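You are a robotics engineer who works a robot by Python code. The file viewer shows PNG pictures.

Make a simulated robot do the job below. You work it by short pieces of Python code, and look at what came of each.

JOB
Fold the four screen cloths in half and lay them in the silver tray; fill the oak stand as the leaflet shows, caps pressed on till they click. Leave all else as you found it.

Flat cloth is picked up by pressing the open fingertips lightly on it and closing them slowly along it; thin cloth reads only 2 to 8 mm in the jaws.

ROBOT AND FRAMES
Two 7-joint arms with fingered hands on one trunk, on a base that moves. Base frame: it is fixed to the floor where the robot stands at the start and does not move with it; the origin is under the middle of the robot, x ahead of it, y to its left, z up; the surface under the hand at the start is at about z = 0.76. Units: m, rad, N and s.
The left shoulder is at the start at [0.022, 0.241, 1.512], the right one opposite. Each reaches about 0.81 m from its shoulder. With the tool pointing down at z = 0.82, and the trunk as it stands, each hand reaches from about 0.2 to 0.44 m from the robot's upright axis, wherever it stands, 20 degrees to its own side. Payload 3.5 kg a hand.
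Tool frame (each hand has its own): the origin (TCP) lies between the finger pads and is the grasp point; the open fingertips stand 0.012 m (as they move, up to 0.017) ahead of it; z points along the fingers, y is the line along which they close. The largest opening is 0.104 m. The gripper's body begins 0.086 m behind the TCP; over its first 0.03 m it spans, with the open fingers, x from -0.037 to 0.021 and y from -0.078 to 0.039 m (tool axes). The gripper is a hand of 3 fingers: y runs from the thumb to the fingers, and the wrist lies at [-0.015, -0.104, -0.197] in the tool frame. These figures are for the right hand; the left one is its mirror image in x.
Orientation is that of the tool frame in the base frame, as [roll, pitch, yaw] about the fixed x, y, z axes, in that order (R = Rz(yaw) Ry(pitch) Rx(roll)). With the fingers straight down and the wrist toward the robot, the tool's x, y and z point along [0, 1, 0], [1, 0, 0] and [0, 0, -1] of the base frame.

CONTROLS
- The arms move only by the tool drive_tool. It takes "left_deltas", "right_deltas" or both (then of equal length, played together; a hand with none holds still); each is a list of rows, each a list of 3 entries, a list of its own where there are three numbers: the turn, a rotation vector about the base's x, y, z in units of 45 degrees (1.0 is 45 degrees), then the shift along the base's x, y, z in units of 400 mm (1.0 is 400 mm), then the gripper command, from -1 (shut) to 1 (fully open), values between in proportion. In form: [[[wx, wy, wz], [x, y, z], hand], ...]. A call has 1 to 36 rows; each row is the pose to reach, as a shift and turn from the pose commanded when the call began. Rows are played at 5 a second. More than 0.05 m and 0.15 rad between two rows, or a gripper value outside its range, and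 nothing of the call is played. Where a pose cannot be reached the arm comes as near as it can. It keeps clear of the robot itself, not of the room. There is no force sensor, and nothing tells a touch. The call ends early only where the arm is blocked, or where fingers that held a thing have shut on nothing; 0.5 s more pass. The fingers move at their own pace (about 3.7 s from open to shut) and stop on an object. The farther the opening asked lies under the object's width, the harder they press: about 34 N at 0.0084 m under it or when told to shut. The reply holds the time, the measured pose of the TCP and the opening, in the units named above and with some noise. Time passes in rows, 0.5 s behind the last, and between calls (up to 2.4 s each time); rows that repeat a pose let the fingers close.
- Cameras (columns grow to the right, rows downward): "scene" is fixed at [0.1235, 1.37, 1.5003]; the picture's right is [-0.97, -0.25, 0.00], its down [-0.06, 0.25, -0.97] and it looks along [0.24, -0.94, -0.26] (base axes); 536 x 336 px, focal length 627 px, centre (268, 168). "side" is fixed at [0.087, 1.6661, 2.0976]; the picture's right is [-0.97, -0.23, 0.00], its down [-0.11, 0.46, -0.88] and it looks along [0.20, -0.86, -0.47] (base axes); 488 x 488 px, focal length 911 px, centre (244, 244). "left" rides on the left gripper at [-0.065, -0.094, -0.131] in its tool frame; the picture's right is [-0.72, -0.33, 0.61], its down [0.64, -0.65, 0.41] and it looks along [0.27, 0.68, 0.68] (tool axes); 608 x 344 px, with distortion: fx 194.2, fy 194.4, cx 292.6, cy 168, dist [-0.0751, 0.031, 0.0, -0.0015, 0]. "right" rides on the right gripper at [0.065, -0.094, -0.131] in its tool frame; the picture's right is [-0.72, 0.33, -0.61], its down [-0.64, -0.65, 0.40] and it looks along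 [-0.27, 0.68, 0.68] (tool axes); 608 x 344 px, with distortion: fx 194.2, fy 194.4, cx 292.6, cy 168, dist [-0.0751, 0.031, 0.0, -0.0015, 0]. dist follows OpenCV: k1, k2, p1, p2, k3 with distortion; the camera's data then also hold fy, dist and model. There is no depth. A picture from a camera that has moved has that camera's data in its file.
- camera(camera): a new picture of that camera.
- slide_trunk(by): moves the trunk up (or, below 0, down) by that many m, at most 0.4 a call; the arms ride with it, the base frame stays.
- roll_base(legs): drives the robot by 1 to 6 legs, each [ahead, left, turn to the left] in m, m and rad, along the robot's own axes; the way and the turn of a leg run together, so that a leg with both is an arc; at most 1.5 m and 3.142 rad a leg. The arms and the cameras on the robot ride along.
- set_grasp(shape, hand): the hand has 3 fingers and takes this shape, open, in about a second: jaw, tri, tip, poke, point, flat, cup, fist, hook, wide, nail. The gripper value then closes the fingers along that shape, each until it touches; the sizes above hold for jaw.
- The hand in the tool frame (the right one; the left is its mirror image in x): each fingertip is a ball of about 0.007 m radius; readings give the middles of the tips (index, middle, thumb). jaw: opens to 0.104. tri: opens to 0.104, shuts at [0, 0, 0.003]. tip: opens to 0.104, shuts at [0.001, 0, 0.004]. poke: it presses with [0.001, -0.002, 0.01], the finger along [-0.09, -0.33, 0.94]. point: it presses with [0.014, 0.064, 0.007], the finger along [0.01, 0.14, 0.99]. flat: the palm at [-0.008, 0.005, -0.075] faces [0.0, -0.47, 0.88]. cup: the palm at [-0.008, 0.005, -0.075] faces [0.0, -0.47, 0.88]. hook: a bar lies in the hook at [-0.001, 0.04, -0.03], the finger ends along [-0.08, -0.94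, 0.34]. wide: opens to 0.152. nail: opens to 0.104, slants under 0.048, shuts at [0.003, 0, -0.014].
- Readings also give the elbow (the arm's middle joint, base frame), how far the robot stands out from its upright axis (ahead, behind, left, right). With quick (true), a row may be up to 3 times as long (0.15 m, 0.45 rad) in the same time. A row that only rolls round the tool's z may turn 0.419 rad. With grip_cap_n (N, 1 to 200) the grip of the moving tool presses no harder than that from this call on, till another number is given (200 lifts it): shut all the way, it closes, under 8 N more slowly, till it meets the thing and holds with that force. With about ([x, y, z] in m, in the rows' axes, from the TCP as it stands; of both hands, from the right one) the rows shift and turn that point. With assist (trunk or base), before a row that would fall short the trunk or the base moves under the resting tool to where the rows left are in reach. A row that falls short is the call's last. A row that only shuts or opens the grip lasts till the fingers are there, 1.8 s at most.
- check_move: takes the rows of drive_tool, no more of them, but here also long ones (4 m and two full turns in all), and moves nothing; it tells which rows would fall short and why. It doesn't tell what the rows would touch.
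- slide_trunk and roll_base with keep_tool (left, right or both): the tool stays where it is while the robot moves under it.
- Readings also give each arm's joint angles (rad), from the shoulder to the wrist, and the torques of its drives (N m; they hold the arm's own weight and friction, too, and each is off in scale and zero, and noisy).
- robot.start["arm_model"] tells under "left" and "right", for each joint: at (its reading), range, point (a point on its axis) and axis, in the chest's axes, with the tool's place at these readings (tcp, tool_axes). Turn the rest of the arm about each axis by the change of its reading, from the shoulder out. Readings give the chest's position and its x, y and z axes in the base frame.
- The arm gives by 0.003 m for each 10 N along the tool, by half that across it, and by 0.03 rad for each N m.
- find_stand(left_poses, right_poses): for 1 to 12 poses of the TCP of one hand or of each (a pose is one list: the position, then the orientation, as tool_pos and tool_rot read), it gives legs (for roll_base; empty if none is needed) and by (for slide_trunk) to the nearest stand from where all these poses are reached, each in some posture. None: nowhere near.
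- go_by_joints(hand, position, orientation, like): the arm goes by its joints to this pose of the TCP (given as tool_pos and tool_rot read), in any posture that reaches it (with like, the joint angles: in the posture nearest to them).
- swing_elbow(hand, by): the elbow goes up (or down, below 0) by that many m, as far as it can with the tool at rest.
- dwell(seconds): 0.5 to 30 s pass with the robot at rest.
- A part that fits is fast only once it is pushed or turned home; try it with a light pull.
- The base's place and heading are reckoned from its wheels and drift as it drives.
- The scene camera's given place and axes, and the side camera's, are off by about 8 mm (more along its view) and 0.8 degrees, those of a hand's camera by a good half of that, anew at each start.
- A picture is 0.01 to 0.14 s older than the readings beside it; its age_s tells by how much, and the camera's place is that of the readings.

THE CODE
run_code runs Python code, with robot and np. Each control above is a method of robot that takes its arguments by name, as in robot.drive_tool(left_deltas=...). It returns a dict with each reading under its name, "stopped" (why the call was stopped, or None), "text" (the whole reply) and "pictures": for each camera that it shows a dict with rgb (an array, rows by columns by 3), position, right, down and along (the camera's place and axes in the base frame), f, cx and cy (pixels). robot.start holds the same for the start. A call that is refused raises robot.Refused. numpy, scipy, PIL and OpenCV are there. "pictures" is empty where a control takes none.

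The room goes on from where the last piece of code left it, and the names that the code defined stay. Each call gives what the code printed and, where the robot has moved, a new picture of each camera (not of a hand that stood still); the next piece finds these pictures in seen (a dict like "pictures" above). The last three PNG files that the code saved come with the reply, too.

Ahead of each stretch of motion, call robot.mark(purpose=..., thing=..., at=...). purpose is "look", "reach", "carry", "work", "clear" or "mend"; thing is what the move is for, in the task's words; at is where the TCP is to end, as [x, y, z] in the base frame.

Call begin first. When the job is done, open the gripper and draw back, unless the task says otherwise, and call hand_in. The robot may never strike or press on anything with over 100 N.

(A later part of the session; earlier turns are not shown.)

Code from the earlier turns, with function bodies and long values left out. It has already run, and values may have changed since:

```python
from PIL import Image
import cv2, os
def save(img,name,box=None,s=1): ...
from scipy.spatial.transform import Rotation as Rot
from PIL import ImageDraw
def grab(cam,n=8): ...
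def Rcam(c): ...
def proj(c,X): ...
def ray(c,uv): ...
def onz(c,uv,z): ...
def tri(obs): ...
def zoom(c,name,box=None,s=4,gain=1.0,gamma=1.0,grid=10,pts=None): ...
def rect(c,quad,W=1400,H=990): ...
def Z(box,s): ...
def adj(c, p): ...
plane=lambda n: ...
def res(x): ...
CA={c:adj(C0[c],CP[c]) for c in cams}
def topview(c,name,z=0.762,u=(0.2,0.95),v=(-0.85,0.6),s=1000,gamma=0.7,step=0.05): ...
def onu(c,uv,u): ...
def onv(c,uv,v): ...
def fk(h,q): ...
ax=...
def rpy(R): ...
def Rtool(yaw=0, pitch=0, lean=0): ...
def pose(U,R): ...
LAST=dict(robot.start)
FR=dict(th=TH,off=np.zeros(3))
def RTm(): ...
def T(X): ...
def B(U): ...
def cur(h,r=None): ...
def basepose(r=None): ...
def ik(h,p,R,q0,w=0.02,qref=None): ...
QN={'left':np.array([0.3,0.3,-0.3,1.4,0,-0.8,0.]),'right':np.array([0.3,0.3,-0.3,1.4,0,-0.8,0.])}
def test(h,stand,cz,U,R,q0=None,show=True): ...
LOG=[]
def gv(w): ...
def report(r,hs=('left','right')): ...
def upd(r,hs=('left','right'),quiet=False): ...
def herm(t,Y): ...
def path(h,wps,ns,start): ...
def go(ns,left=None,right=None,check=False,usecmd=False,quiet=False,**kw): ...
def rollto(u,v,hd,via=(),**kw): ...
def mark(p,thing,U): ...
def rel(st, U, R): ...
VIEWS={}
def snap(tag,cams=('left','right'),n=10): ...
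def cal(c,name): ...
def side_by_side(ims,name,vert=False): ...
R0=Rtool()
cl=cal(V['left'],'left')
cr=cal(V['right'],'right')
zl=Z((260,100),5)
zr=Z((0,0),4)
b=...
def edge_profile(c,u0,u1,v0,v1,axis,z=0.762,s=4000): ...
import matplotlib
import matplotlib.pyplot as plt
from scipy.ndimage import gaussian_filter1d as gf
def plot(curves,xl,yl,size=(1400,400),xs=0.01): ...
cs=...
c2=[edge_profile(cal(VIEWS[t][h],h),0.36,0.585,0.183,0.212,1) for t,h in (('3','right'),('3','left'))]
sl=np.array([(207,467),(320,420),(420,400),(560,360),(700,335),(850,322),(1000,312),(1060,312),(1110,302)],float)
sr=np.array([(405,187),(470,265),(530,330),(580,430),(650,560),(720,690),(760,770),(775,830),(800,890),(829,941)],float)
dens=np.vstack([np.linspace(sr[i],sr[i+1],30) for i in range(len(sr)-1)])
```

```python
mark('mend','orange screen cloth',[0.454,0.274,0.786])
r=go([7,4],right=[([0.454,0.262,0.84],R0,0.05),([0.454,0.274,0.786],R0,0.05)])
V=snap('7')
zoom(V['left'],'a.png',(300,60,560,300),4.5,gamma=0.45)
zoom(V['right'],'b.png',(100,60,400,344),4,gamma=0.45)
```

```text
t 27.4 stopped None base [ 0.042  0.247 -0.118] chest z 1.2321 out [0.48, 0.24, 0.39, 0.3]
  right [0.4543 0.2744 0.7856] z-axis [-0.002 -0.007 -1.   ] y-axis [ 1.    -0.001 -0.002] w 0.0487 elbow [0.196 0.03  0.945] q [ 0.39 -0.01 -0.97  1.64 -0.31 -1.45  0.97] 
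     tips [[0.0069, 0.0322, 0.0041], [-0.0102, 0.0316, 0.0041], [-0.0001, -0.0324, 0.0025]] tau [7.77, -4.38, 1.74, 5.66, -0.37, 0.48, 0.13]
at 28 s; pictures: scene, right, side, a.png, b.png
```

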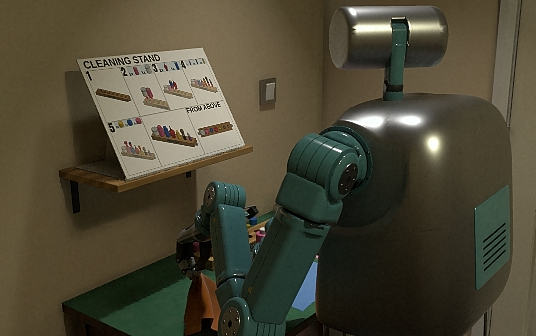

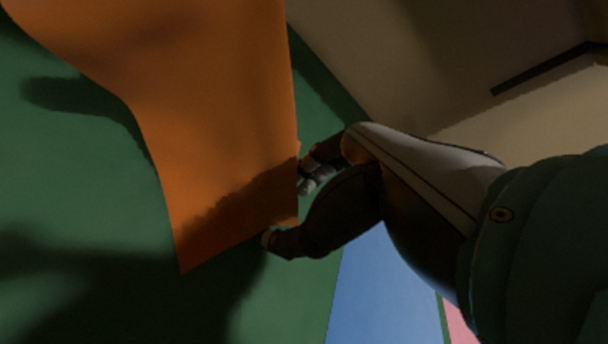

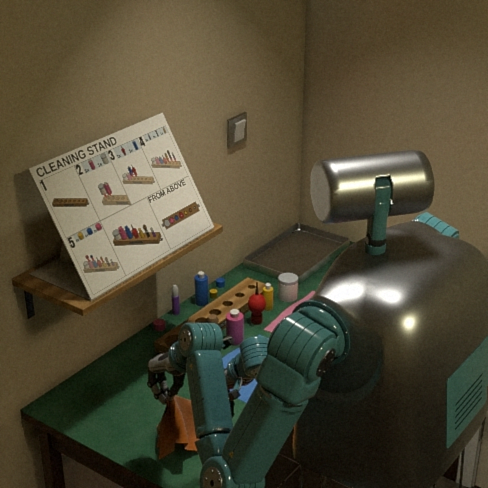

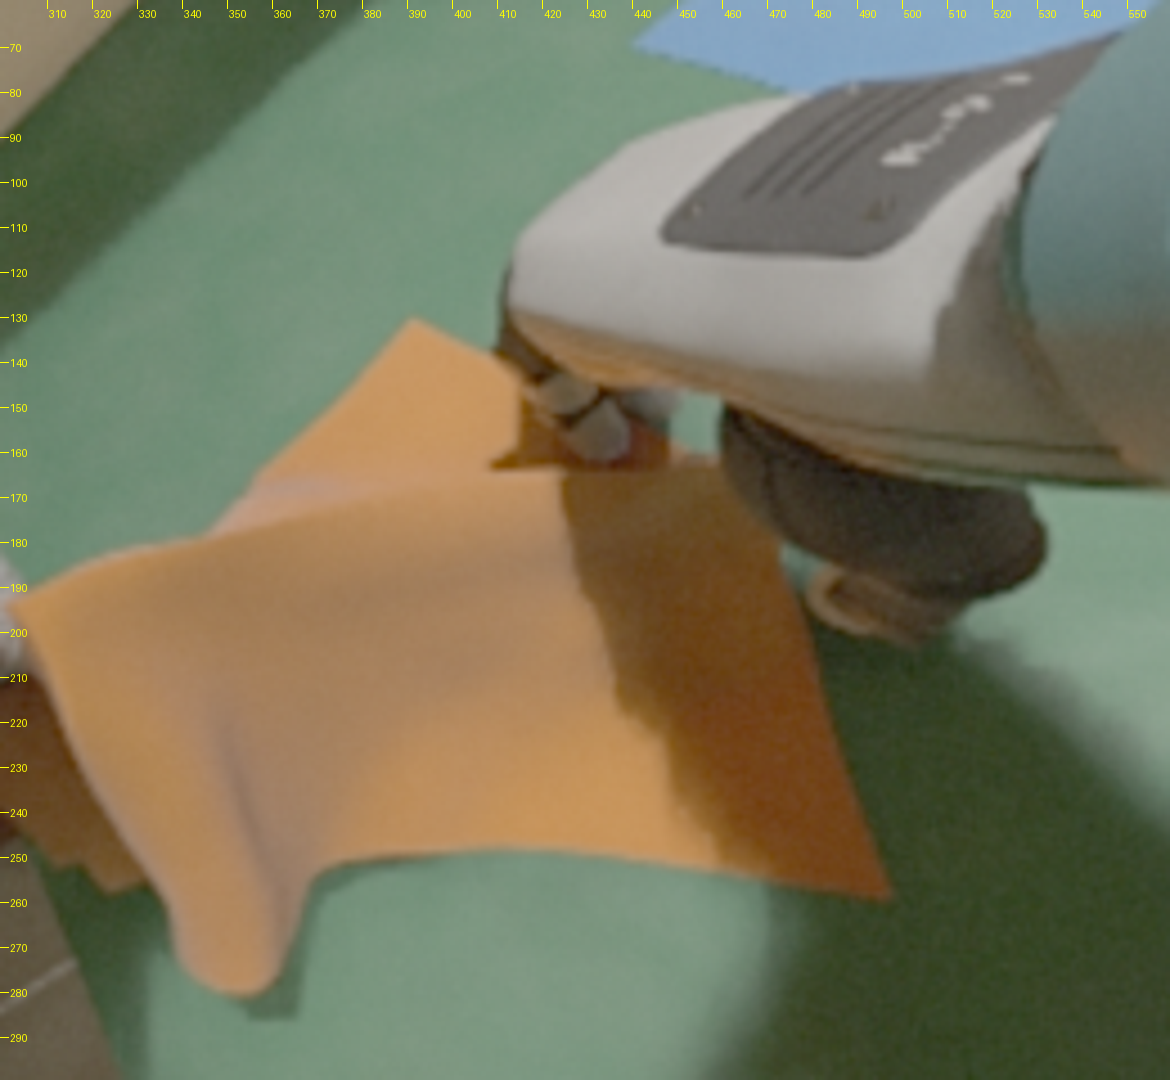

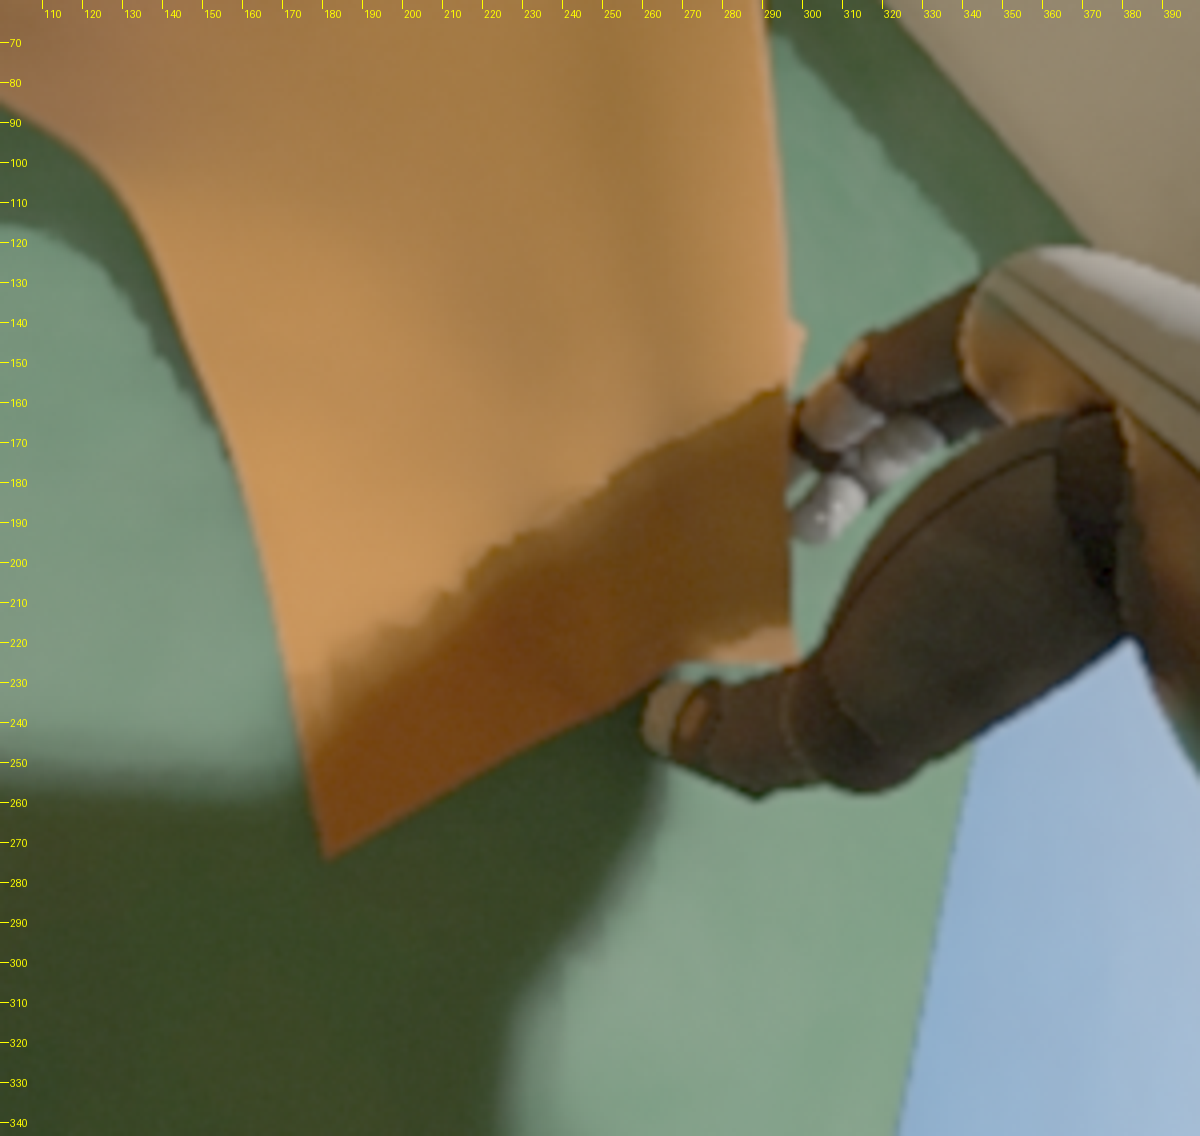

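```python
r=go([4,4,1],right=[([0.454,0.279,0.787],R0,0.025),(None,None,0.0),(None,None,0.0)])
if r['stopped'] is None:
    mark('work','orange screen cloth',[0.469,0.234,0.92])
    r=go([9],left=[([0.469,0.414,0.925],R0,0.0)],right=[([0.469,0.234,0.915],R0,0.0)])
V=snap('8',('left','right','side','scene'))
zoom(V['side'],'b.png',(100,330,300,488),6,gamma=0.6)
zoom(V['left'],'a.png',(200,0,608,344),3,gamma=0.45,grid=20)
zoom(V['right'],'c.png',(0,0,400,344),3,gamma=0.45,grid=20)
```

```text
t 34.1 stopped None base [ 0.042  0.247 -0.118] chest z 1.2321 out [0.48, 0.24, 0.39, 0.3]
  right [0.4543 0.2786 0.7871] z-axis [-0.     0.004 -1.   ] y-axis [ 1.    -0.001 -0.   ] w 0.0037 elbow [0.196 0.033 0.945] q [ 0.39 -0.02 -0.97  1.64 -0.31 -1.44  0.97] 
     tips [[0.0045, 0.0082, 0.0032], [-0.0111, 0.0072, 0.0028], [0.0, -0.0036, 0.0008]] tau [7.83, -4.87, 1.33, 5.74, -0.4, 0.39, 0.08]
t 36.2 stopped None base [ 0.042  0.247 -0.118] chest z 1.2322 out [0.48, 0.24, 0.39, 0.31]
  left [0.4695 0.4142 0.925 ] z-axis [ 0.006 -0.002 -1.   ] y-axis [1.    0.004 0.006] w 0.0022 elbow [0.189 0.569 0.954] q [ 0.33  0.32 -0.42  2.29  0.1  -1.77  0.54] 
     tips [[-0.0074, 0.0086, 0.0039], [0.0101, 0.0056, 0.0021], [-0.0023, 0.0001, 0.0]] tau [9.7, 0.64, 2.79, 4.72, -0.52, 0.34, 0.0]
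  right [0.4685 0.2343 0.9155] z-axis [ 0.002  0.003 -1.   ] y-axis [1.    0.    0.002] w 0.0015 elbow [0.234 0.022 0.96 ] q [ 0.51  0.   -0.83  2.   -0.18 -1.83  0.77] 
     tips [[0.0068, 0.0067, 0.004], [-0.0083, 0.0067, 0.0027], [0.0016, -0.0028, 0.0017]] tau [9.54, -3.87, 2.33, 4.62, -0.38, 0.34, 0.02]
at 37 s; pictures: scene, right, left, side, b.png, a.png, c.png
```

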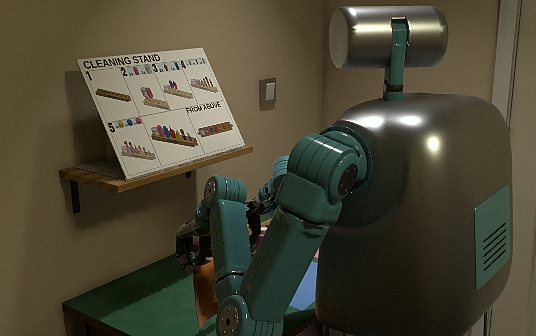

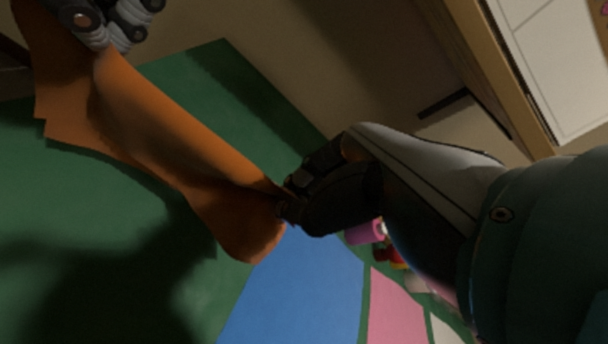

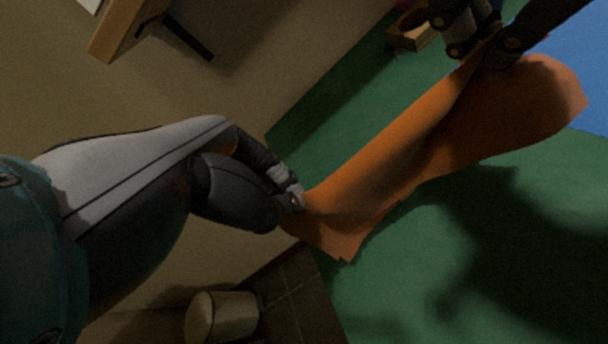

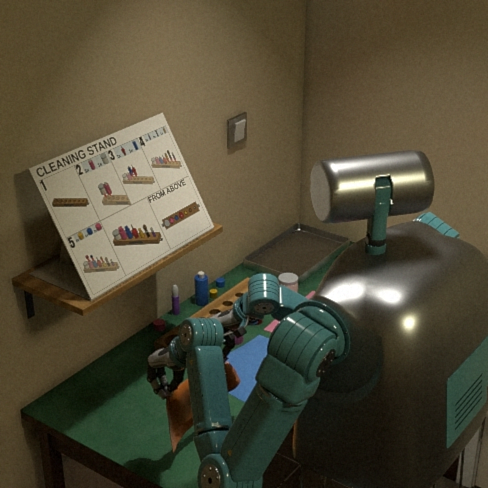

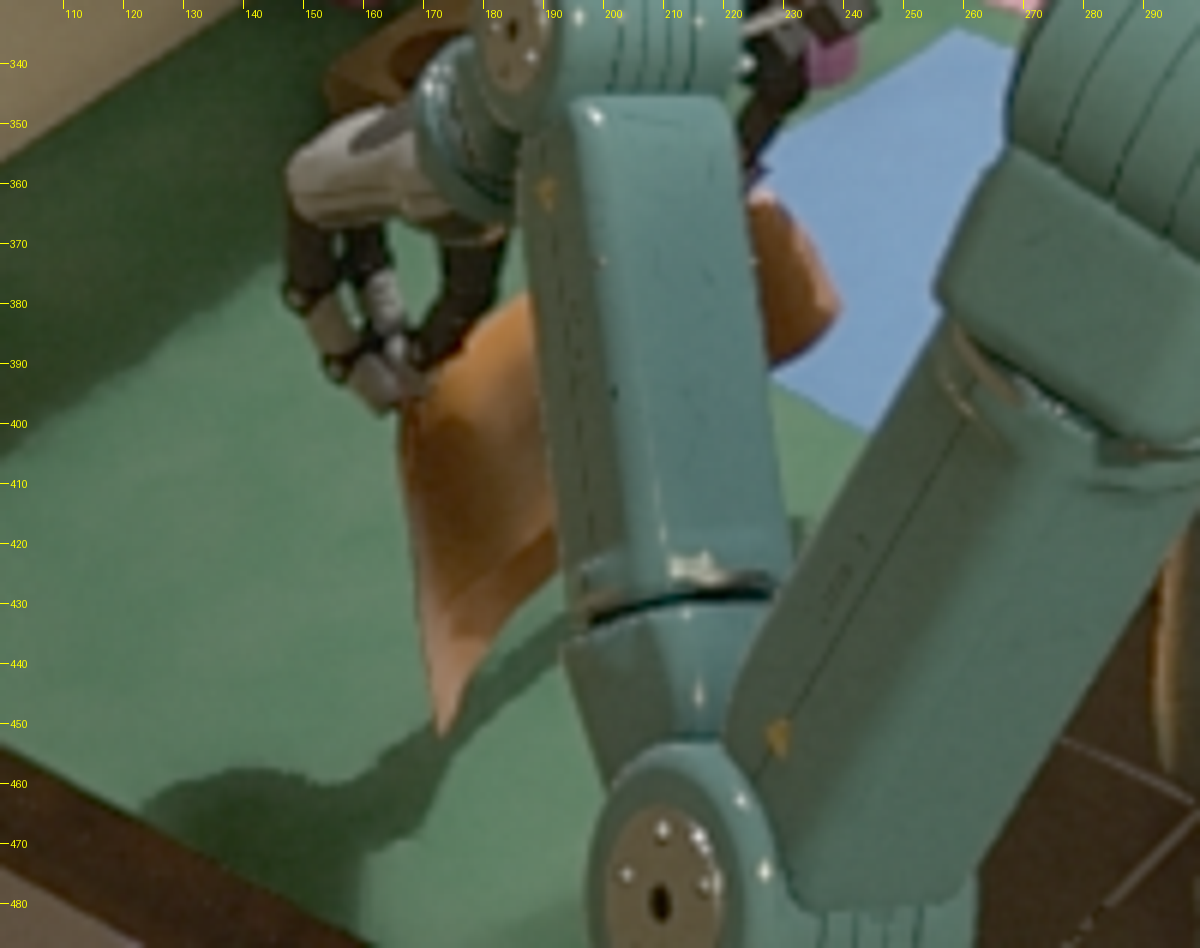

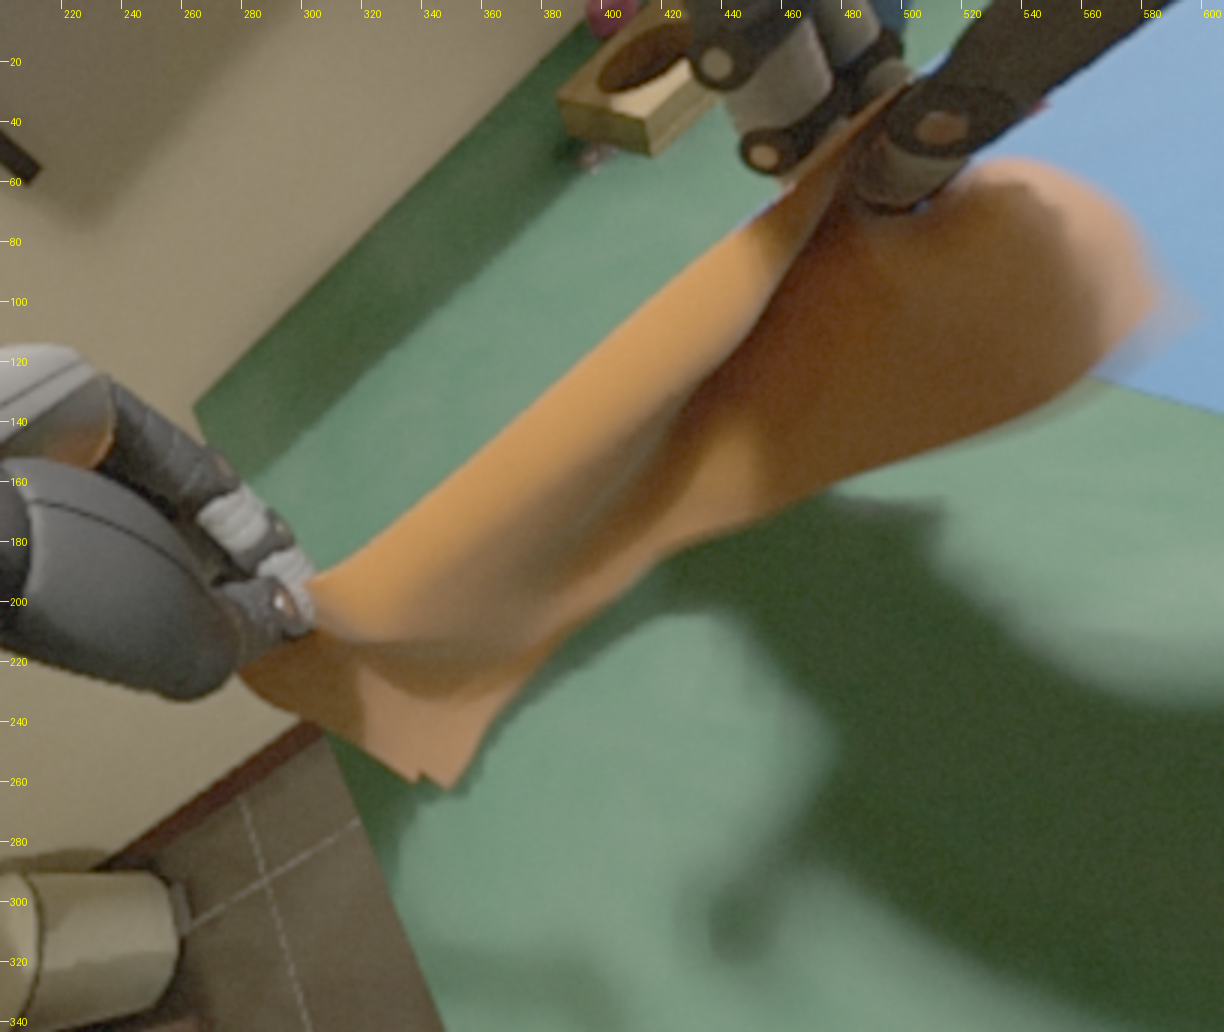

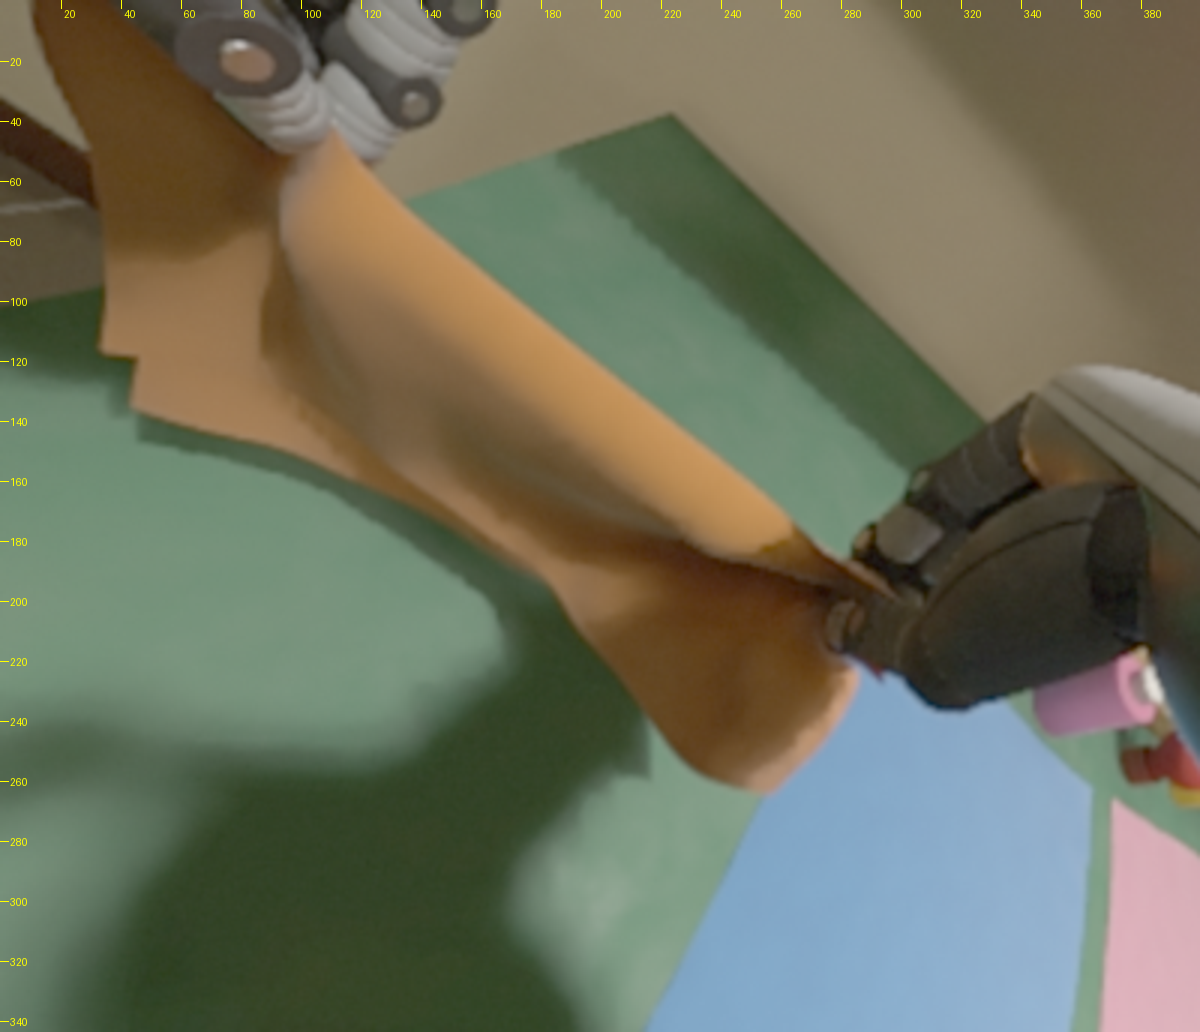

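```python
V=snap('8b',('left','right','side','scene'))
cl=cal(V['left'],'left'); cr=cal(V['right'],'right')
zl=Z((200,0),3); zr=Z((0,0),3)
for n,a,b in [('nearL',(417,782),(98,352)),('farL',(448,790),(130,409)),('flare',(1160,295),(767,794)),('ridgeR',(1049,104),(882,680))]:
    X,r=tri([(cl,zl(*a)),(cr,zr(*b))]); print(n,T(X).round(4),r)
zoom(V['left'],'a.png',(400,0,608,200),5,gamma=0.45,grid=20)
zoom(V['scene'],'b.png',(160,200,300,336),6,gamma=0.55)
zoom(VIEWS['3']['side'],'c.png',(230,210,370,300),9,gamma=0.55)
```

```text
nearL [0.4367 0.4337 0.8365] [array([0. , 0.1]), array([ 0.2, -0.1])]
farL [0.4368 0.4356 0.805 ] [array([-0., -0.]), array([-0.1,  0. ])]
flare [0.4299 0.2136 0.8638] [array([4.6, 1.4]), array([ 1.1, -1.8])]
ridgeR [0.4593 0.2159 0.9101] [array([-0.8, -0.6]), array([-0.4,  0.5])]
at 37 s; pictures: a.png, b.png, c.png
```

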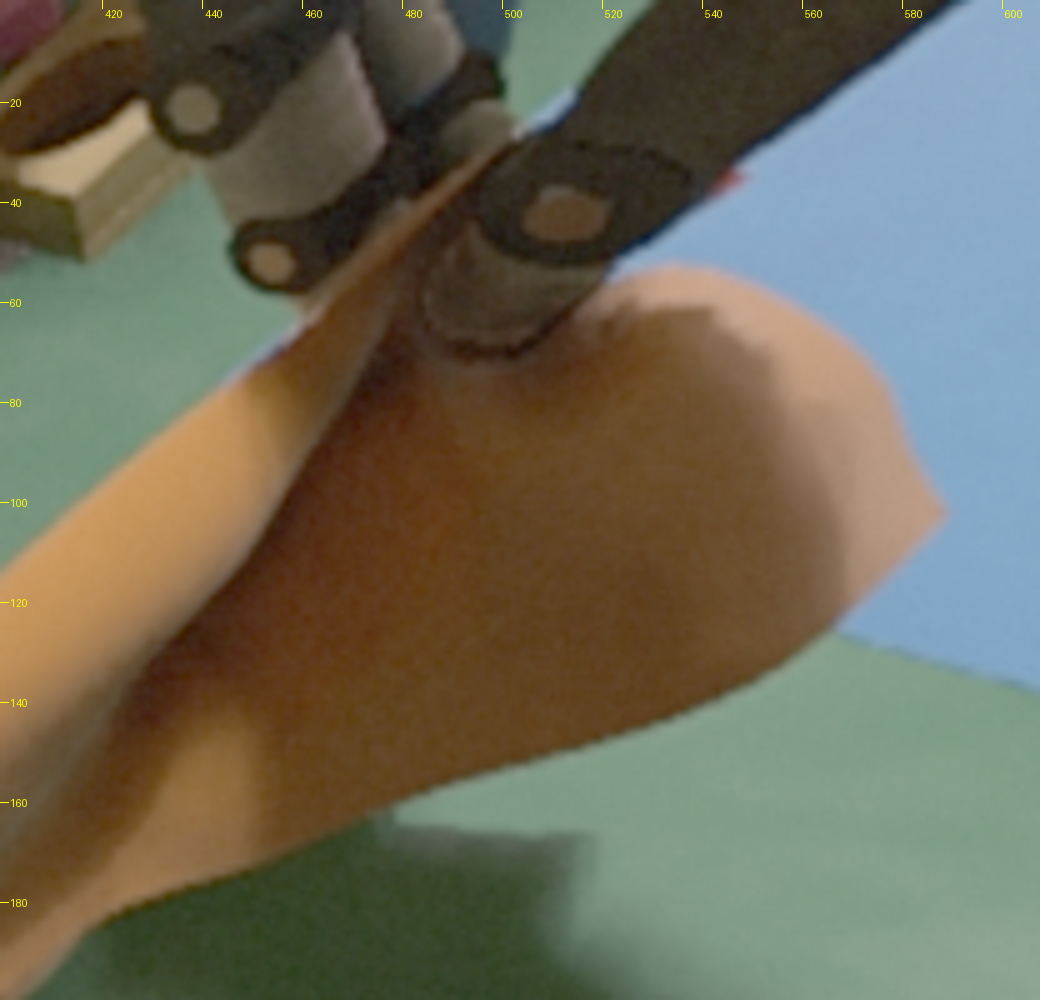

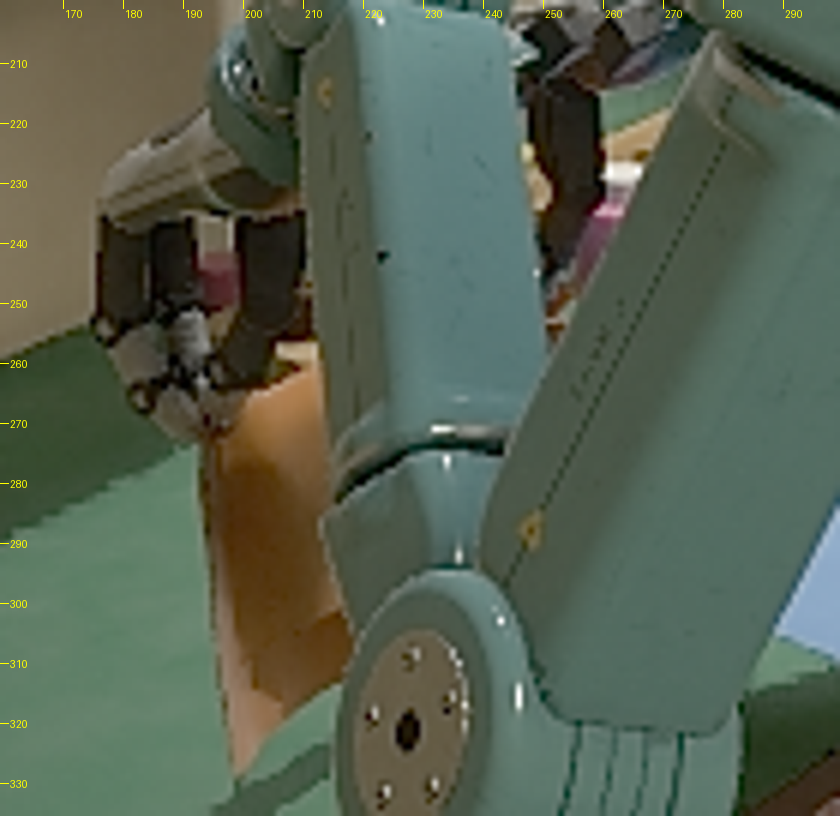

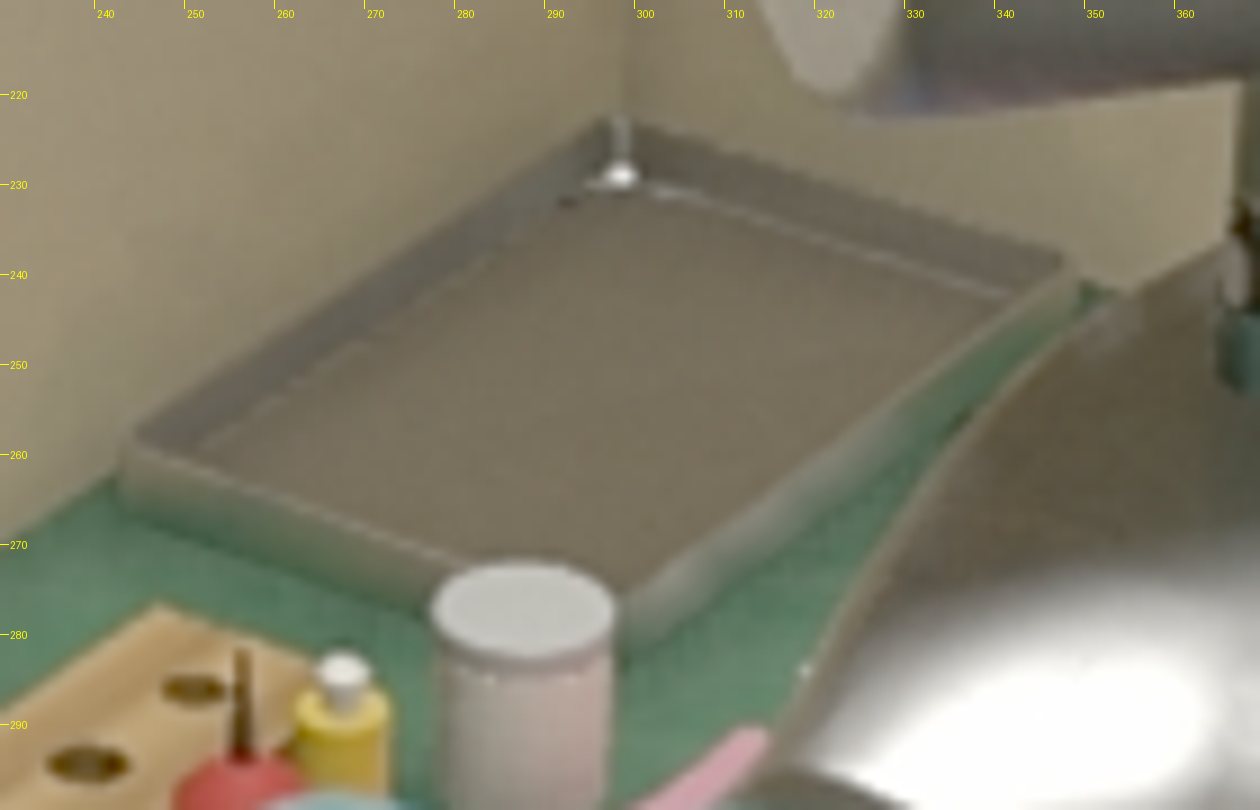

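```python
sd=cal(VIEWS['3']['side'],'side')
FRs=dict(FR)
for z in (0.782,0.787,0.792):
    print(z,[T(onz(sd,uv,z))[:2].round(3) for uv in [(242.8,258.5),(297,222),(349.8,238.7),(298,277.5)]])
print('foot',[T(onz(sd,uv,0.761))[:2].round(3) for uv in [(242.5,265.3),(349.5,245),(300,283)]])
def ony(c,uv,y):
    d=ray(c,uv); p=np.array(c['position']); return p+d*(y-p[1])/d[1]
for uv in [(448,250),(503,250),(437,325),(500,325),(480,192)]: print(uv,ony(CA['scene'],uv,0).round(3))
print('torso bottom',ony(CA['scene'],(520,174),0.12).round(3))
def chestpose(st,cz=1.232,ahead=0.034,bow=0.1068):
    Rb=Rot.from_euler('z',st[2],degrees=True).as_matrix()
    return np.array([st[0],st[1],cz])+Rb@[ahead,0,0], Rb@Rot.from_euler('y',bow).as_matrix()
def test(h,st,U,R,q0=None,show=True,**k):
    o,Rb=chestpose(st,**k)
    q,e=ik(h,Rb.T@(np.array(U)-o),Rb.T@R,QN[h] if q0 is None else q0,qref=QN[h])
    pts=fk(h,q)[2]@Rb.T+o
    if show: print(h,np.round(U,3),'err %.4f'%e,'q',q.round(2),'elbow',pts[3].round(2),'wrist',pts[5].round(2),'ext %.3f'%np.linalg.norm(pts[5]-pts[1]))
    return q,e,pts
QN={'left':np.array([0.3,0.35,-0.5,1.6,0,-1.2,0.6]),'right':np.array([0.3,0.35,-0.5,1.6,0,-1.2,0.6])}
for st in [(0.19,-0.27,-15),(0.19,-0.25,-15),(0.19,-0.25,-10)]:
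  print(st)
  for u,z,p in ((0.62,0.93,0),(0.70,0.88,10),(0.80,0.79,15)):
    test('left',st,[u,-0.42,z],Rtool(0,p)); test('right',st,[u,-0.60,z],Rtool(0,p))
```

```text
0.782 [array([ 0.84 , -0.369]), array([ 0.843, -0.671]), array([ 0.647, -0.67 ]), array([ 0.645, -0.371])]
0.787 [array([ 0.835, -0.361]), array([ 0.838, -0.662]), array([ 0.642, -0.662]), array([ 0.64 , -0.364])]
0.792 [array([ 0.83 , -0.354]), array([ 0.833, -0.654]), array([ 0.637, -0.653]), array([ 0.636, -0.356])]
foot [array([ 0.839, -0.365]), array([ 0.645, -0.668]), array([ 0.642, -0.379])]
(448, 250) [0.055 0.    0.944]
(503, 250) [-0.061  0.     0.956]
(437, 325) [0.067 0.    0.754]
(500, 325) [-0.072  0.     0.773]
(480, 192) [-0.002  0.     1.086]
torso bottom [-0.062  0.12   1.164]
(0.19, -0.27, -15)
left [ 0.62 -0.42  0.93] err 0.0000 q [ 0.56 -0.28 -0.77  1.71 -0.46 -1.86  0.87] elbow [ 0.42 -0.19  0.98] wrist [ 0.52 -0.4   1.13] ext 0.424
right [ 0.62 -0.6   0.93] err 0.0000 q [ 0.55  0.51 -0.38  1.99  0.52 -1.52  0.31] elbow [ 0.28 -0.69  1.  ] wrist [ 0.52 -0.62  1.13] ext 0.365
left [ 0.7  -0.42  0.88] err 0.0000 q [ 0.59 -0.21 -0.74  1.46 -0.51 -1.5   0.97] elbow [ 0.43 -0.17  0.98] wrist [ 0.56 -0.4   1.06] ext 0.471
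right [ 0.7  -0.6   0.88] err 0.0000 q [ 0.58  0.43 -0.48  1.67  0.4  -1.09  0.26] elbow [ 0.29 -0.66  0.99] wrist [ 0.56 -0.62  1.06] ext 0.432
left [ 0.8  -0.42  0.79] err 0.0001 q [ 0.83 -0.25 -0.74  0.69 -0.55 -0.96  1.29] elbow [ 0.48 -0.19  1.03] wrist [ 0.65 -0.4   0.95] ext 0.565
right [ 0.8  -0.6   0.79] err 0.0001 q [ 0.82  0.19 -0.61  0.85  0.46 -0.52  0.08] elbow [ 0.38 -0.61  1.02] wrist [ 0.65 -0.61  0.95] ext 0.553
(0.19, -0.25, -15)
left [ 0.62 -0.42  0.93] err 0.0000 q [ 0.59 -0.32 -0.78  1.62 -0.46 -1.84  0.9 ] elbow [ 0.42 -0.18  0.99] wrist [ 0.52 -0.4   1.13] ext 0.441
right [ 0.62 -0.6   0.93] err 0.0000 q [ 0.54  0.55 -0.35  1.96  0.56 -1.49  0.27] elbow [ 0.27 -0.67  1.  ] wrist [ 0.52 -0.62  1.13] ext 0.371
left [ 0.7  -0.42  0.88] err 0.0000 q [ 0.62 -0.26 -0.76  1.37 -0.52 -1.48  1.  ] elbow [ 0.43 -0.17  0.99] wrist [ 0.56 -0.4   1.06] ext 0.486
right [ 0.7  -0.6   0.88] err 0.0000 q [ 0.58  0.46 -0.46  1.64  0.45 -1.07  0.22] elbow [ 0.29 -0.65  1.  ] wrist [ 0.56 -0.62  1.06] ext 0.437
left [ 0.8  -0.42  0.79] err 0.0002 q [ 0.93 -0.33 -0.8   0.47 -0.55 -0.9   1.39] elbow [ 0.48 -0.2   1.06] wrist [ 0.65 -0.4   0.95] ext 0.578
right [ 0.8  -0.6   0.79] err 0.0001 q [ 0.84  0.21 -0.59  0.8   0.55 -0.5  -0.02] elbow [ 0.38 -0.6   1.02] wrist [ 0.65 -0.61  0.95] ext 0.556
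(0.19, -0.25, -10)
left [ 0.62 -0.42  0.93] err 0.0000 q [ 0.62 -0.38 -0.83  1.53 -0.43 -1.79  0.91] elbow [ 0.41 -0.18  1.  ] wrist [ 0.52 -0.4   1.13] ext 0.458
right [ 0.62 -0.6   0.93] err 0.0000 q [ 0.43  0.65 -0.26  2.05  0.59 -1.48  0.33] elbow [ 0.27 -0.69  1.01] wrist [ 0.52 -0.62  1.13] ext 0.351
left [ 0.7  -0.42  0.88] err 0.0000 q [ 0.66 -0.34 -0.79  1.25 -0.52 -1.42  1.01] elbow [ 0.42 -0.17  1.  ] wrist [ 0.56 -0.4   1.06] ext 0.504
right [ 0.7  -0.6   0.88] err 0.0000 q [ 0.49  0.56 -0.38  1.74  0.46 -1.07  0.28] elbow [ 0.29 -0.67  1.  ] wrist [ 0.56 -0.62  1.06] ext 0.418
left [ 0.8  -0.42  0.79] err 0.0118 q [ 1.09 -0.38 -1.51  0.35  0.06 -0.85  1.58] elbow [ 0.48 -0.2   1.08] wrist [ 0.64 -0.39  0.96] ext 0.581
right [ 0.8  -0.6   0.79] err 0.0001 q [ 0.74  0.35 -0.56  0.98  0.49 -0.54  0.12] elbow [ 0.37 -0.62  1.01] wrist [ 0.65 -0.61  0.95] ext 0.539
at 37 s; pictures: none, as the robot has not moved
```

```python
def jac(h,q):
    p,R,pts,ax=fk(h,q); return np.vstack([np.cross(ax,p-pts).T,ax.T]),p,R
def nullv(h,q):
    n=np.linalg.svd(jac(h,q)[0])[2][-1]; 
    e=(fk(h,q+1e-4*n)[2][3]-fk(h,q)[2][3]); s=1 if h=='left' else -1
    return n*np.sign(e[1]*s+e[2])
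def simq(h,q,p1,R1,n=30):
    q=np.array(q,float); p0,R0_,_,_=fk(h,q); w=Rot.from_matrix(R1@R0_.T).as_rotvec()
    for i in range(1,n+1):
        pt=p0+(p1-p0)*i/n; Rt=Rot.from_rotvec(w*i/n).as_matrix()@R0_
        for k in range(2):
            J,p,R=jac(h,q); q=q+np.linalg.pinv(J)@np.r_[pt-p,Rot.from_matrix(Rt@R.T).as_rotvec()]
    return q
def swivel(h,q):
    pts=fk(h,q)[2]; s,e,w=pts[1],pts[3],pts[5]; a=(w-s)/np.linalg.norm(w-s); d=np.array([0,0,-1.]); d=d-a*(d@a); d/=np.linalg.norm(d); o=np.cross(a,d)*(1 if h=='left' else -1)
    return np.degrees(np.arctan2((e-s)@o,(e-s)@d))
prev=robot.start
for r in LOG:
    for h in ('left','right'):
        q0=np.array(prev[h+'_joint angles']); q1=np.array(r[h+'_joint angles'])
        if np.abs(q1-q0).max()>0.08:
            p,R,_,_=fk(h,q1); qs=simq(h,q0,p,R); print(r['time_s'],h,q1.round(2),'swivel %.0f -> %.0f  minnorm %.0f'%(swivel(h,q0),swivel(h,q1),swivel(h,qs)))
    prev=r
```

```text
3.2 left [ 0.33  0.52 -0.69  2.    0.16 -1.42  0.8 ] swivel 9 -> 42  minnorm 42
3.2 right [ 0.4   0.09 -0.84  1.78 -0.12 -1.54  0.84] swivel 49 -> 23  minnorm -11
9.6 left [ 0.2   0.35 -0.48  2.13  0.02 -1.49  0.58] swivel 42 -> 26  minnorm 42
9.6 right [ 0.22 -0.11 -0.63  1.91 -0.38 -1.52  0.55] swivel 23 -> 3  minnorm 24
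11.5 left [ 0.12  0.36 -0.5   1.94 -0.04 -1.22  0.61] swivel 26 -> 27  minnorm 27
11.5 right [ 0.32  0.06 -0.84  1.69 -0.28 -1.36  0.87] swivel 3 -> 19  minnorm 3
22.8 left [ 0.31  0.33 -0.42  2.27  0.09 -1.74  0.54] swivel 27 -> 25  minnorm 26
22.8 right [ 0.46 -0.02 -0.78  2.   -0.23 -1.8   0.7 ] swivel 19 -> 18  minnorm 19
27.4 right [ 0.39 -0.01 -0.97  1.64 -0.31 -1.45  0.97] swivel 18 -> 21  minnorm 16
36.2 right [ 0.51  0.   -0.83  2.   -0.18 -1.83  0.77] swivel 20 -> 22  minnorm 22
at 37 s; pictures: none, as the robot has not moved
```

```python
def simpath(h,st,q,poses,**k):
    o,Rb=chestpose(st,**k)
    for U,R in poses:
        q=simq(h,q,Rb.T@(np.array(U)-o),Rb.T@R); pts=fk(h,q)[2]@Rb.T+o
        print(' ',h,np.round(U,3),'q',q.round(2),'elbow',pts[3].round(3),'wrist',pts[5].round(2),'sw %.0f'%swivel(h,q))
    return q
for st in [(0.19,-0.26,-20),(0.19,-0.27,-15),(0.20,-0.25,-25)]:
    print(st)
    for h,v in (('left',-0.425),('right',-0.605)):
        simpath(h,st,LAST[h+'_joint angles'],[([0.64,v,0.93],Rtool()),([0.69,v,0.89],Rtool(0,5)),([0.805,v,0.79],Rtool(0,15))])
```

```text
(0.19, -0.26, -20)
  left [ 0.64  -0.425  0.93 ] q [ 0.63 -0.2  -0.74  1.69 -0.38 -1.88  0.94] elbow [ 0.449 -0.183  0.988] wrist [ 0.54 -0.41  1.13] sw 16
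  left [ 0.69  -0.425  0.89 ] q [ 0.64 -0.15 -0.73  1.52 -0.39 -1.65  1.  ] elbow [ 0.46  -0.169  0.986] wrist [ 0.57 -0.41  1.08] sw 19
  left [ 0.805 -0.425  0.79 ] q [ 0.82 -0.17 -0.75  0.76 -0.52 -1.02  1.31] elbow [ 0.494 -0.19   1.021] wrist [ 0.65 -0.41  0.95] sw 27
  right [ 0.64  -0.605  0.93 ] q [ 0.67  0.38 -0.43  1.79  0.5  -1.48  0.19] elbow [ 0.288 -0.658  1.003] wrist [ 0.54 -0.62  1.13] sw 32
  right [ 0.69  -0.605  0.89 ] q [ 0.68  0.3  -0.46  1.56  0.44 -1.22  0.12] elbow [ 0.301 -0.639  0.999] wrist [ 0.57 -0.62  1.08] sw 30
  right [ 0.805 -0.605  0.79 ] q [ 0.99  0.   -0.52  0.45  0.67 -0.39 -0.32] elbow [ 0.397 -0.576  1.058] wrist [ 0.65 -0.62  0.95] sw 27
(0.19, -0.27, -15)
  left [ 0.64  -0.425  0.93 ] q [ 0.64 -0.25 -0.78  1.64 -0.37 -1.84  0.92] elbow [ 0.438 -0.184  0.993] wrist [ 0.54 -0.41  1.13] sw 16
  left [ 0.69  -0.425  0.89 ] q [ 0.66 -0.2  -0.77  1.46 -0.38 -1.61  0.98] elbow [ 0.449 -0.172  0.992] wrist [ 0.57 -0.41  1.08] sw 19
  left [ 0.805 -0.425  0.79 ] q [ 0.88 -0.27 -0.79  0.6  -0.52 -0.93  1.34] elbow [ 0.485 -0.203  1.04 ] wrist [ 0.65 -0.41  0.95] sw 28
  right [ 0.64  -0.605  0.93 ] q [ 0.58  0.45 -0.36  1.9   0.5  -1.51  0.24] elbow [ 0.294 -0.673  0.997] wrist [ 0.54 -0.62  1.13] sw 33
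  right [ 0.69  -0.605  0.89 ] q [ 0.59  0.38 -0.4   1.68  0.42 -1.25  0.18] elbow [ 0.305 -0.655  0.991] wrist [ 0.57 -0.62  1.08] sw 31
  right [ 0.805 -0.605  0.79 ] q [ 0.83  0.14 -0.48  0.79  0.46 -0.52 -0.06] elbow [ 0.382 -0.6    1.02 ] wrist [ 0.65 -0.62  0.95] sw 27
(0.2, -0.25, -25)
  left [ 0.64  -0.425  0.93 ] q [ 0.6  -0.16 -0.71  1.76 -0.42 -1.94  0.96] elbow [ 0.465 -0.183  0.98 ] wrist [ 0.54 -0.41  1.13] sw 16
  left [ 0.69  -0.425  0.89 ] q [ 0.6  -0.1  -0.7   1.61 -0.42 -1.71  1.02] elbow [ 0.476 -0.166  0.977] wrist [ 0.57 -0.41  1.08] sw 18
  left [ 0.805 -0.425  0.79 ] q [ 0.74 -0.08 -0.72  0.95 -0.52 -1.12  1.29] elbow [ 0.508 -0.175  1.001] wrist [ 0.65 -0.41  0.95] sw 26
  right [ 0.64  -0.605  0.93 ] q [ 0.72  0.32 -0.49  1.72  0.51 -1.46  0.14] elbow [ 0.284 -0.644  1.007] wrist [ 0.54 -0.62  1.13] sw 31
  right [ 0.69  -0.605  0.89 ] q [ 0.73  0.24 -0.51  1.48  0.46 -1.19  0.07] elbow [ 0.299 -0.625  1.005] wrist [ 0.57 -0.62  1.08] sw 30
  right [ 0.805 -0.605  0.79 ] q [ 1.17 -0.21 -0.7  -0.02  1.21 -0.32 -0.77] elbow [ 0.422 -0.529  1.109] wrist [ 0.65 -0.59  0.95] sw -145
at 37 s; pictures: none, as the robot has not moved
```

```python
ST=(0.20,-0.26,-20)
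mark('carry','orange screen cloth',[0.797,-0.518,0.783])
L=rel(ST,[0.63,-0.427,0.935],Rtool(0,10)); Rr=rel(ST,[0.63,-0.608,0.928],Rtool(0,10))
print(L[0],Rr[0])
r=go([9],left=[(*L,0.0)],right=[(*Rr,0.0)])
def elbow_at(h,st): return rel_inv(st,T(LAST[h+'_elbow']))
def rel_inv(st,U):
    b=basepose(); Ra=Rot.from_euler('z',st[2]-b[2],degrees=True).as_matrix(); return Ra@(np.array(U)-[b[0],b[1],0])+[st[0],st[1],0]
print(elbow_at('right',ST),swivel('right',LAST['right_joint angles']))
def swingtab(h,st):
    q=np.array(LAST[h+'_joint angles']); o,Rb=chestpose(st)
    for i in range(12):
        print(q.round(2),(fk(h,q)[2][3]@Rb.T+o).round(3),'%.0f'%swivel(h,q))
        for k in range(10):
            n=np.linalg.svd(jac(h,q)[0])[2][-1]
            if swivel(h,q+1e-3*n)>swivel(h,q): n=-n
            q=q+0.008*n
swingtab('right',ST)
```

```text
[0.50323921 0.23580738 0.935     ] [0.56479523 0.06559618 0.928     ]
t 39.4 stopped None base [ 0.042  0.247 -0.118] chest z 1.232 out [0.57, 0.24, 0.3, 0.46]
  left [0.5033 0.2358 0.9352] z-axis [ 0.166  0.06  -0.984] y-axis [0.927 0.332 0.177] w 0.0019 elbow [0.273 0.436 0.987] q [ 0.68 -0.08 -1.01  1.79 -0.39 -1.94  1.16] 
     tips [[-0.0074, 0.0086, 0.0039], [0.0097, 0.0034, 0.0024], [-0.0014, 0.0009, 0.0002]] tau [11.08, -2.43, 3.65, 4.65, -0.67, 0.22, -0.08]
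  right [0.565  0.0658 0.9276] z-axis [ 0.161  0.053 -0.985] y-axis [0.926 0.336 0.17 ] w 0.0012 elbow [ 0.23  -0.147  1.003] q [ 0.54  0.56 -0.5   1.98  0.49 -1.25  0.34] 
     tips [[0.0068, 0.0067, 0.004], [-0.0083, 0.0067, 0.0027], [0.0016, -0.0028, 0.0017]] tau [10.33, 2.5, 5.13, 4.21, -0.32, 0.65, 0.09]
[ 0.24268343 -0.69381081  1.003     ] 42.01401957917895
[ 0.54  0.56 -0.5   1.98  0.49 -1.25  0.34] [ 0.243 -0.691  1.003] 42
[ 0.52  0.53 -0.46  1.98  0.48 -1.27  0.29] [ 0.243 -0.681  0.995] 39
[ 0.5   0.49 -0.41  1.98  0.46 -1.29  0.25] [ 0.244 -0.671  0.988] 36
[ 0.48  0.45 -0.37  1.98  0.45 -1.31  0.21] [ 0.245 -0.661  0.982] 33
[ 0.46  0.4  -0.33  1.98  0.43 -1.33  0.16] [ 0.247 -0.65   0.976] 29
[ 0.45  0.36 -0.29  1.98  0.41 -1.35  0.12] [ 0.248 -0.638  0.97 ] 26
[ 0.43  0.32 -0.26  1.98  0.39 -1.37  0.07] [ 0.251 -0.627  0.965] 23
[ 0.42  0.27 -0.22  1.98  0.37 -1.39  0.02] [ 0.253 -0.615  0.961] 20
[ 0.41  0.23 -0.18  1.98  0.35 -1.41 -0.02] [ 0.256 -0.603  0.957] 16
[ 0.4   0.18 -0.15  1.98  0.33 -1.42 -0.07] [ 0.259 -0.591  0.954] 13
[ 0.4   0.13 -0.11  1.98  0.31 -1.44 -0.12] [ 0.262 -0.578  0.951] 10
[ 0.39  0.09 -0.08  1.98  0.29 -1.45 -0.17] [ 0.266 -0.566  0.95 ] 7
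at 39 s; pictures: scene, right, left, side
```

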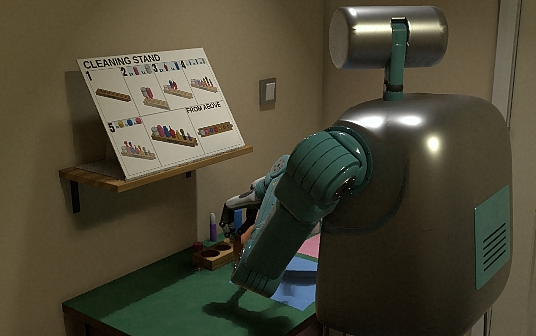

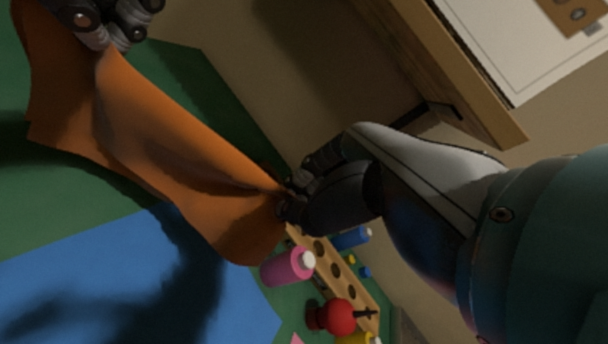

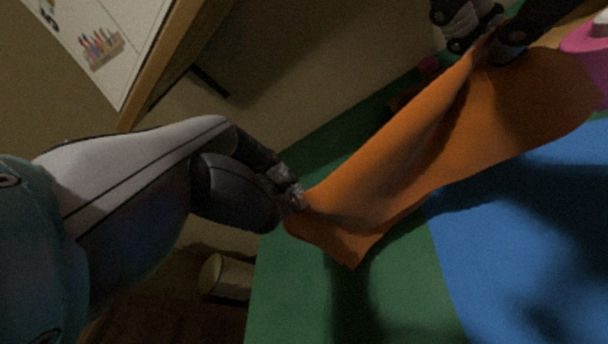

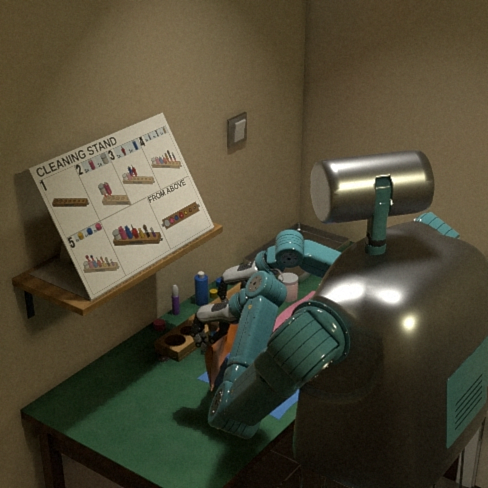

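```python
upd(robot.swing_elbow(hand='right',by=-0.05),('right',))
e=elbow_at('right',ST); print(e,swivel('right',LAST['right_joint angles']))
if e[1]>-0.61:
    rollto(*ST,via=[(0.03,-0.19,-20)])
    V=snap('9',('left','right','side','scene'))
```

```text
t 43.0 stopped None base [ 0.042  0.247 -0.118] chest z 1.2319 out [0.57, 0.24, 0.3, 0.37]
  right [0.5653 0.0656 0.9276] z-axis [ 0.161  0.053 -0.985] y-axis [0.927 0.334 0.17 ] w 0.0012 elbow [ 0.213 -0.065  0.958] q [ 0.42  0.24 -0.2   1.98  0.36 -1.4  -0.  ] 
     tips [[0.0068, 0.0067, 0.004], [-0.0083, 0.0067, 0.0027], [0.0016, -0.0028, 0.0017]] tau [10.74, 1.61, 2.12, 5.47, -0.15, 0.75, 0.14]
[ 0.25514996 -0.61090124  0.958     ] 17.75940955573734
at 43 s; pictures: scene, side
```

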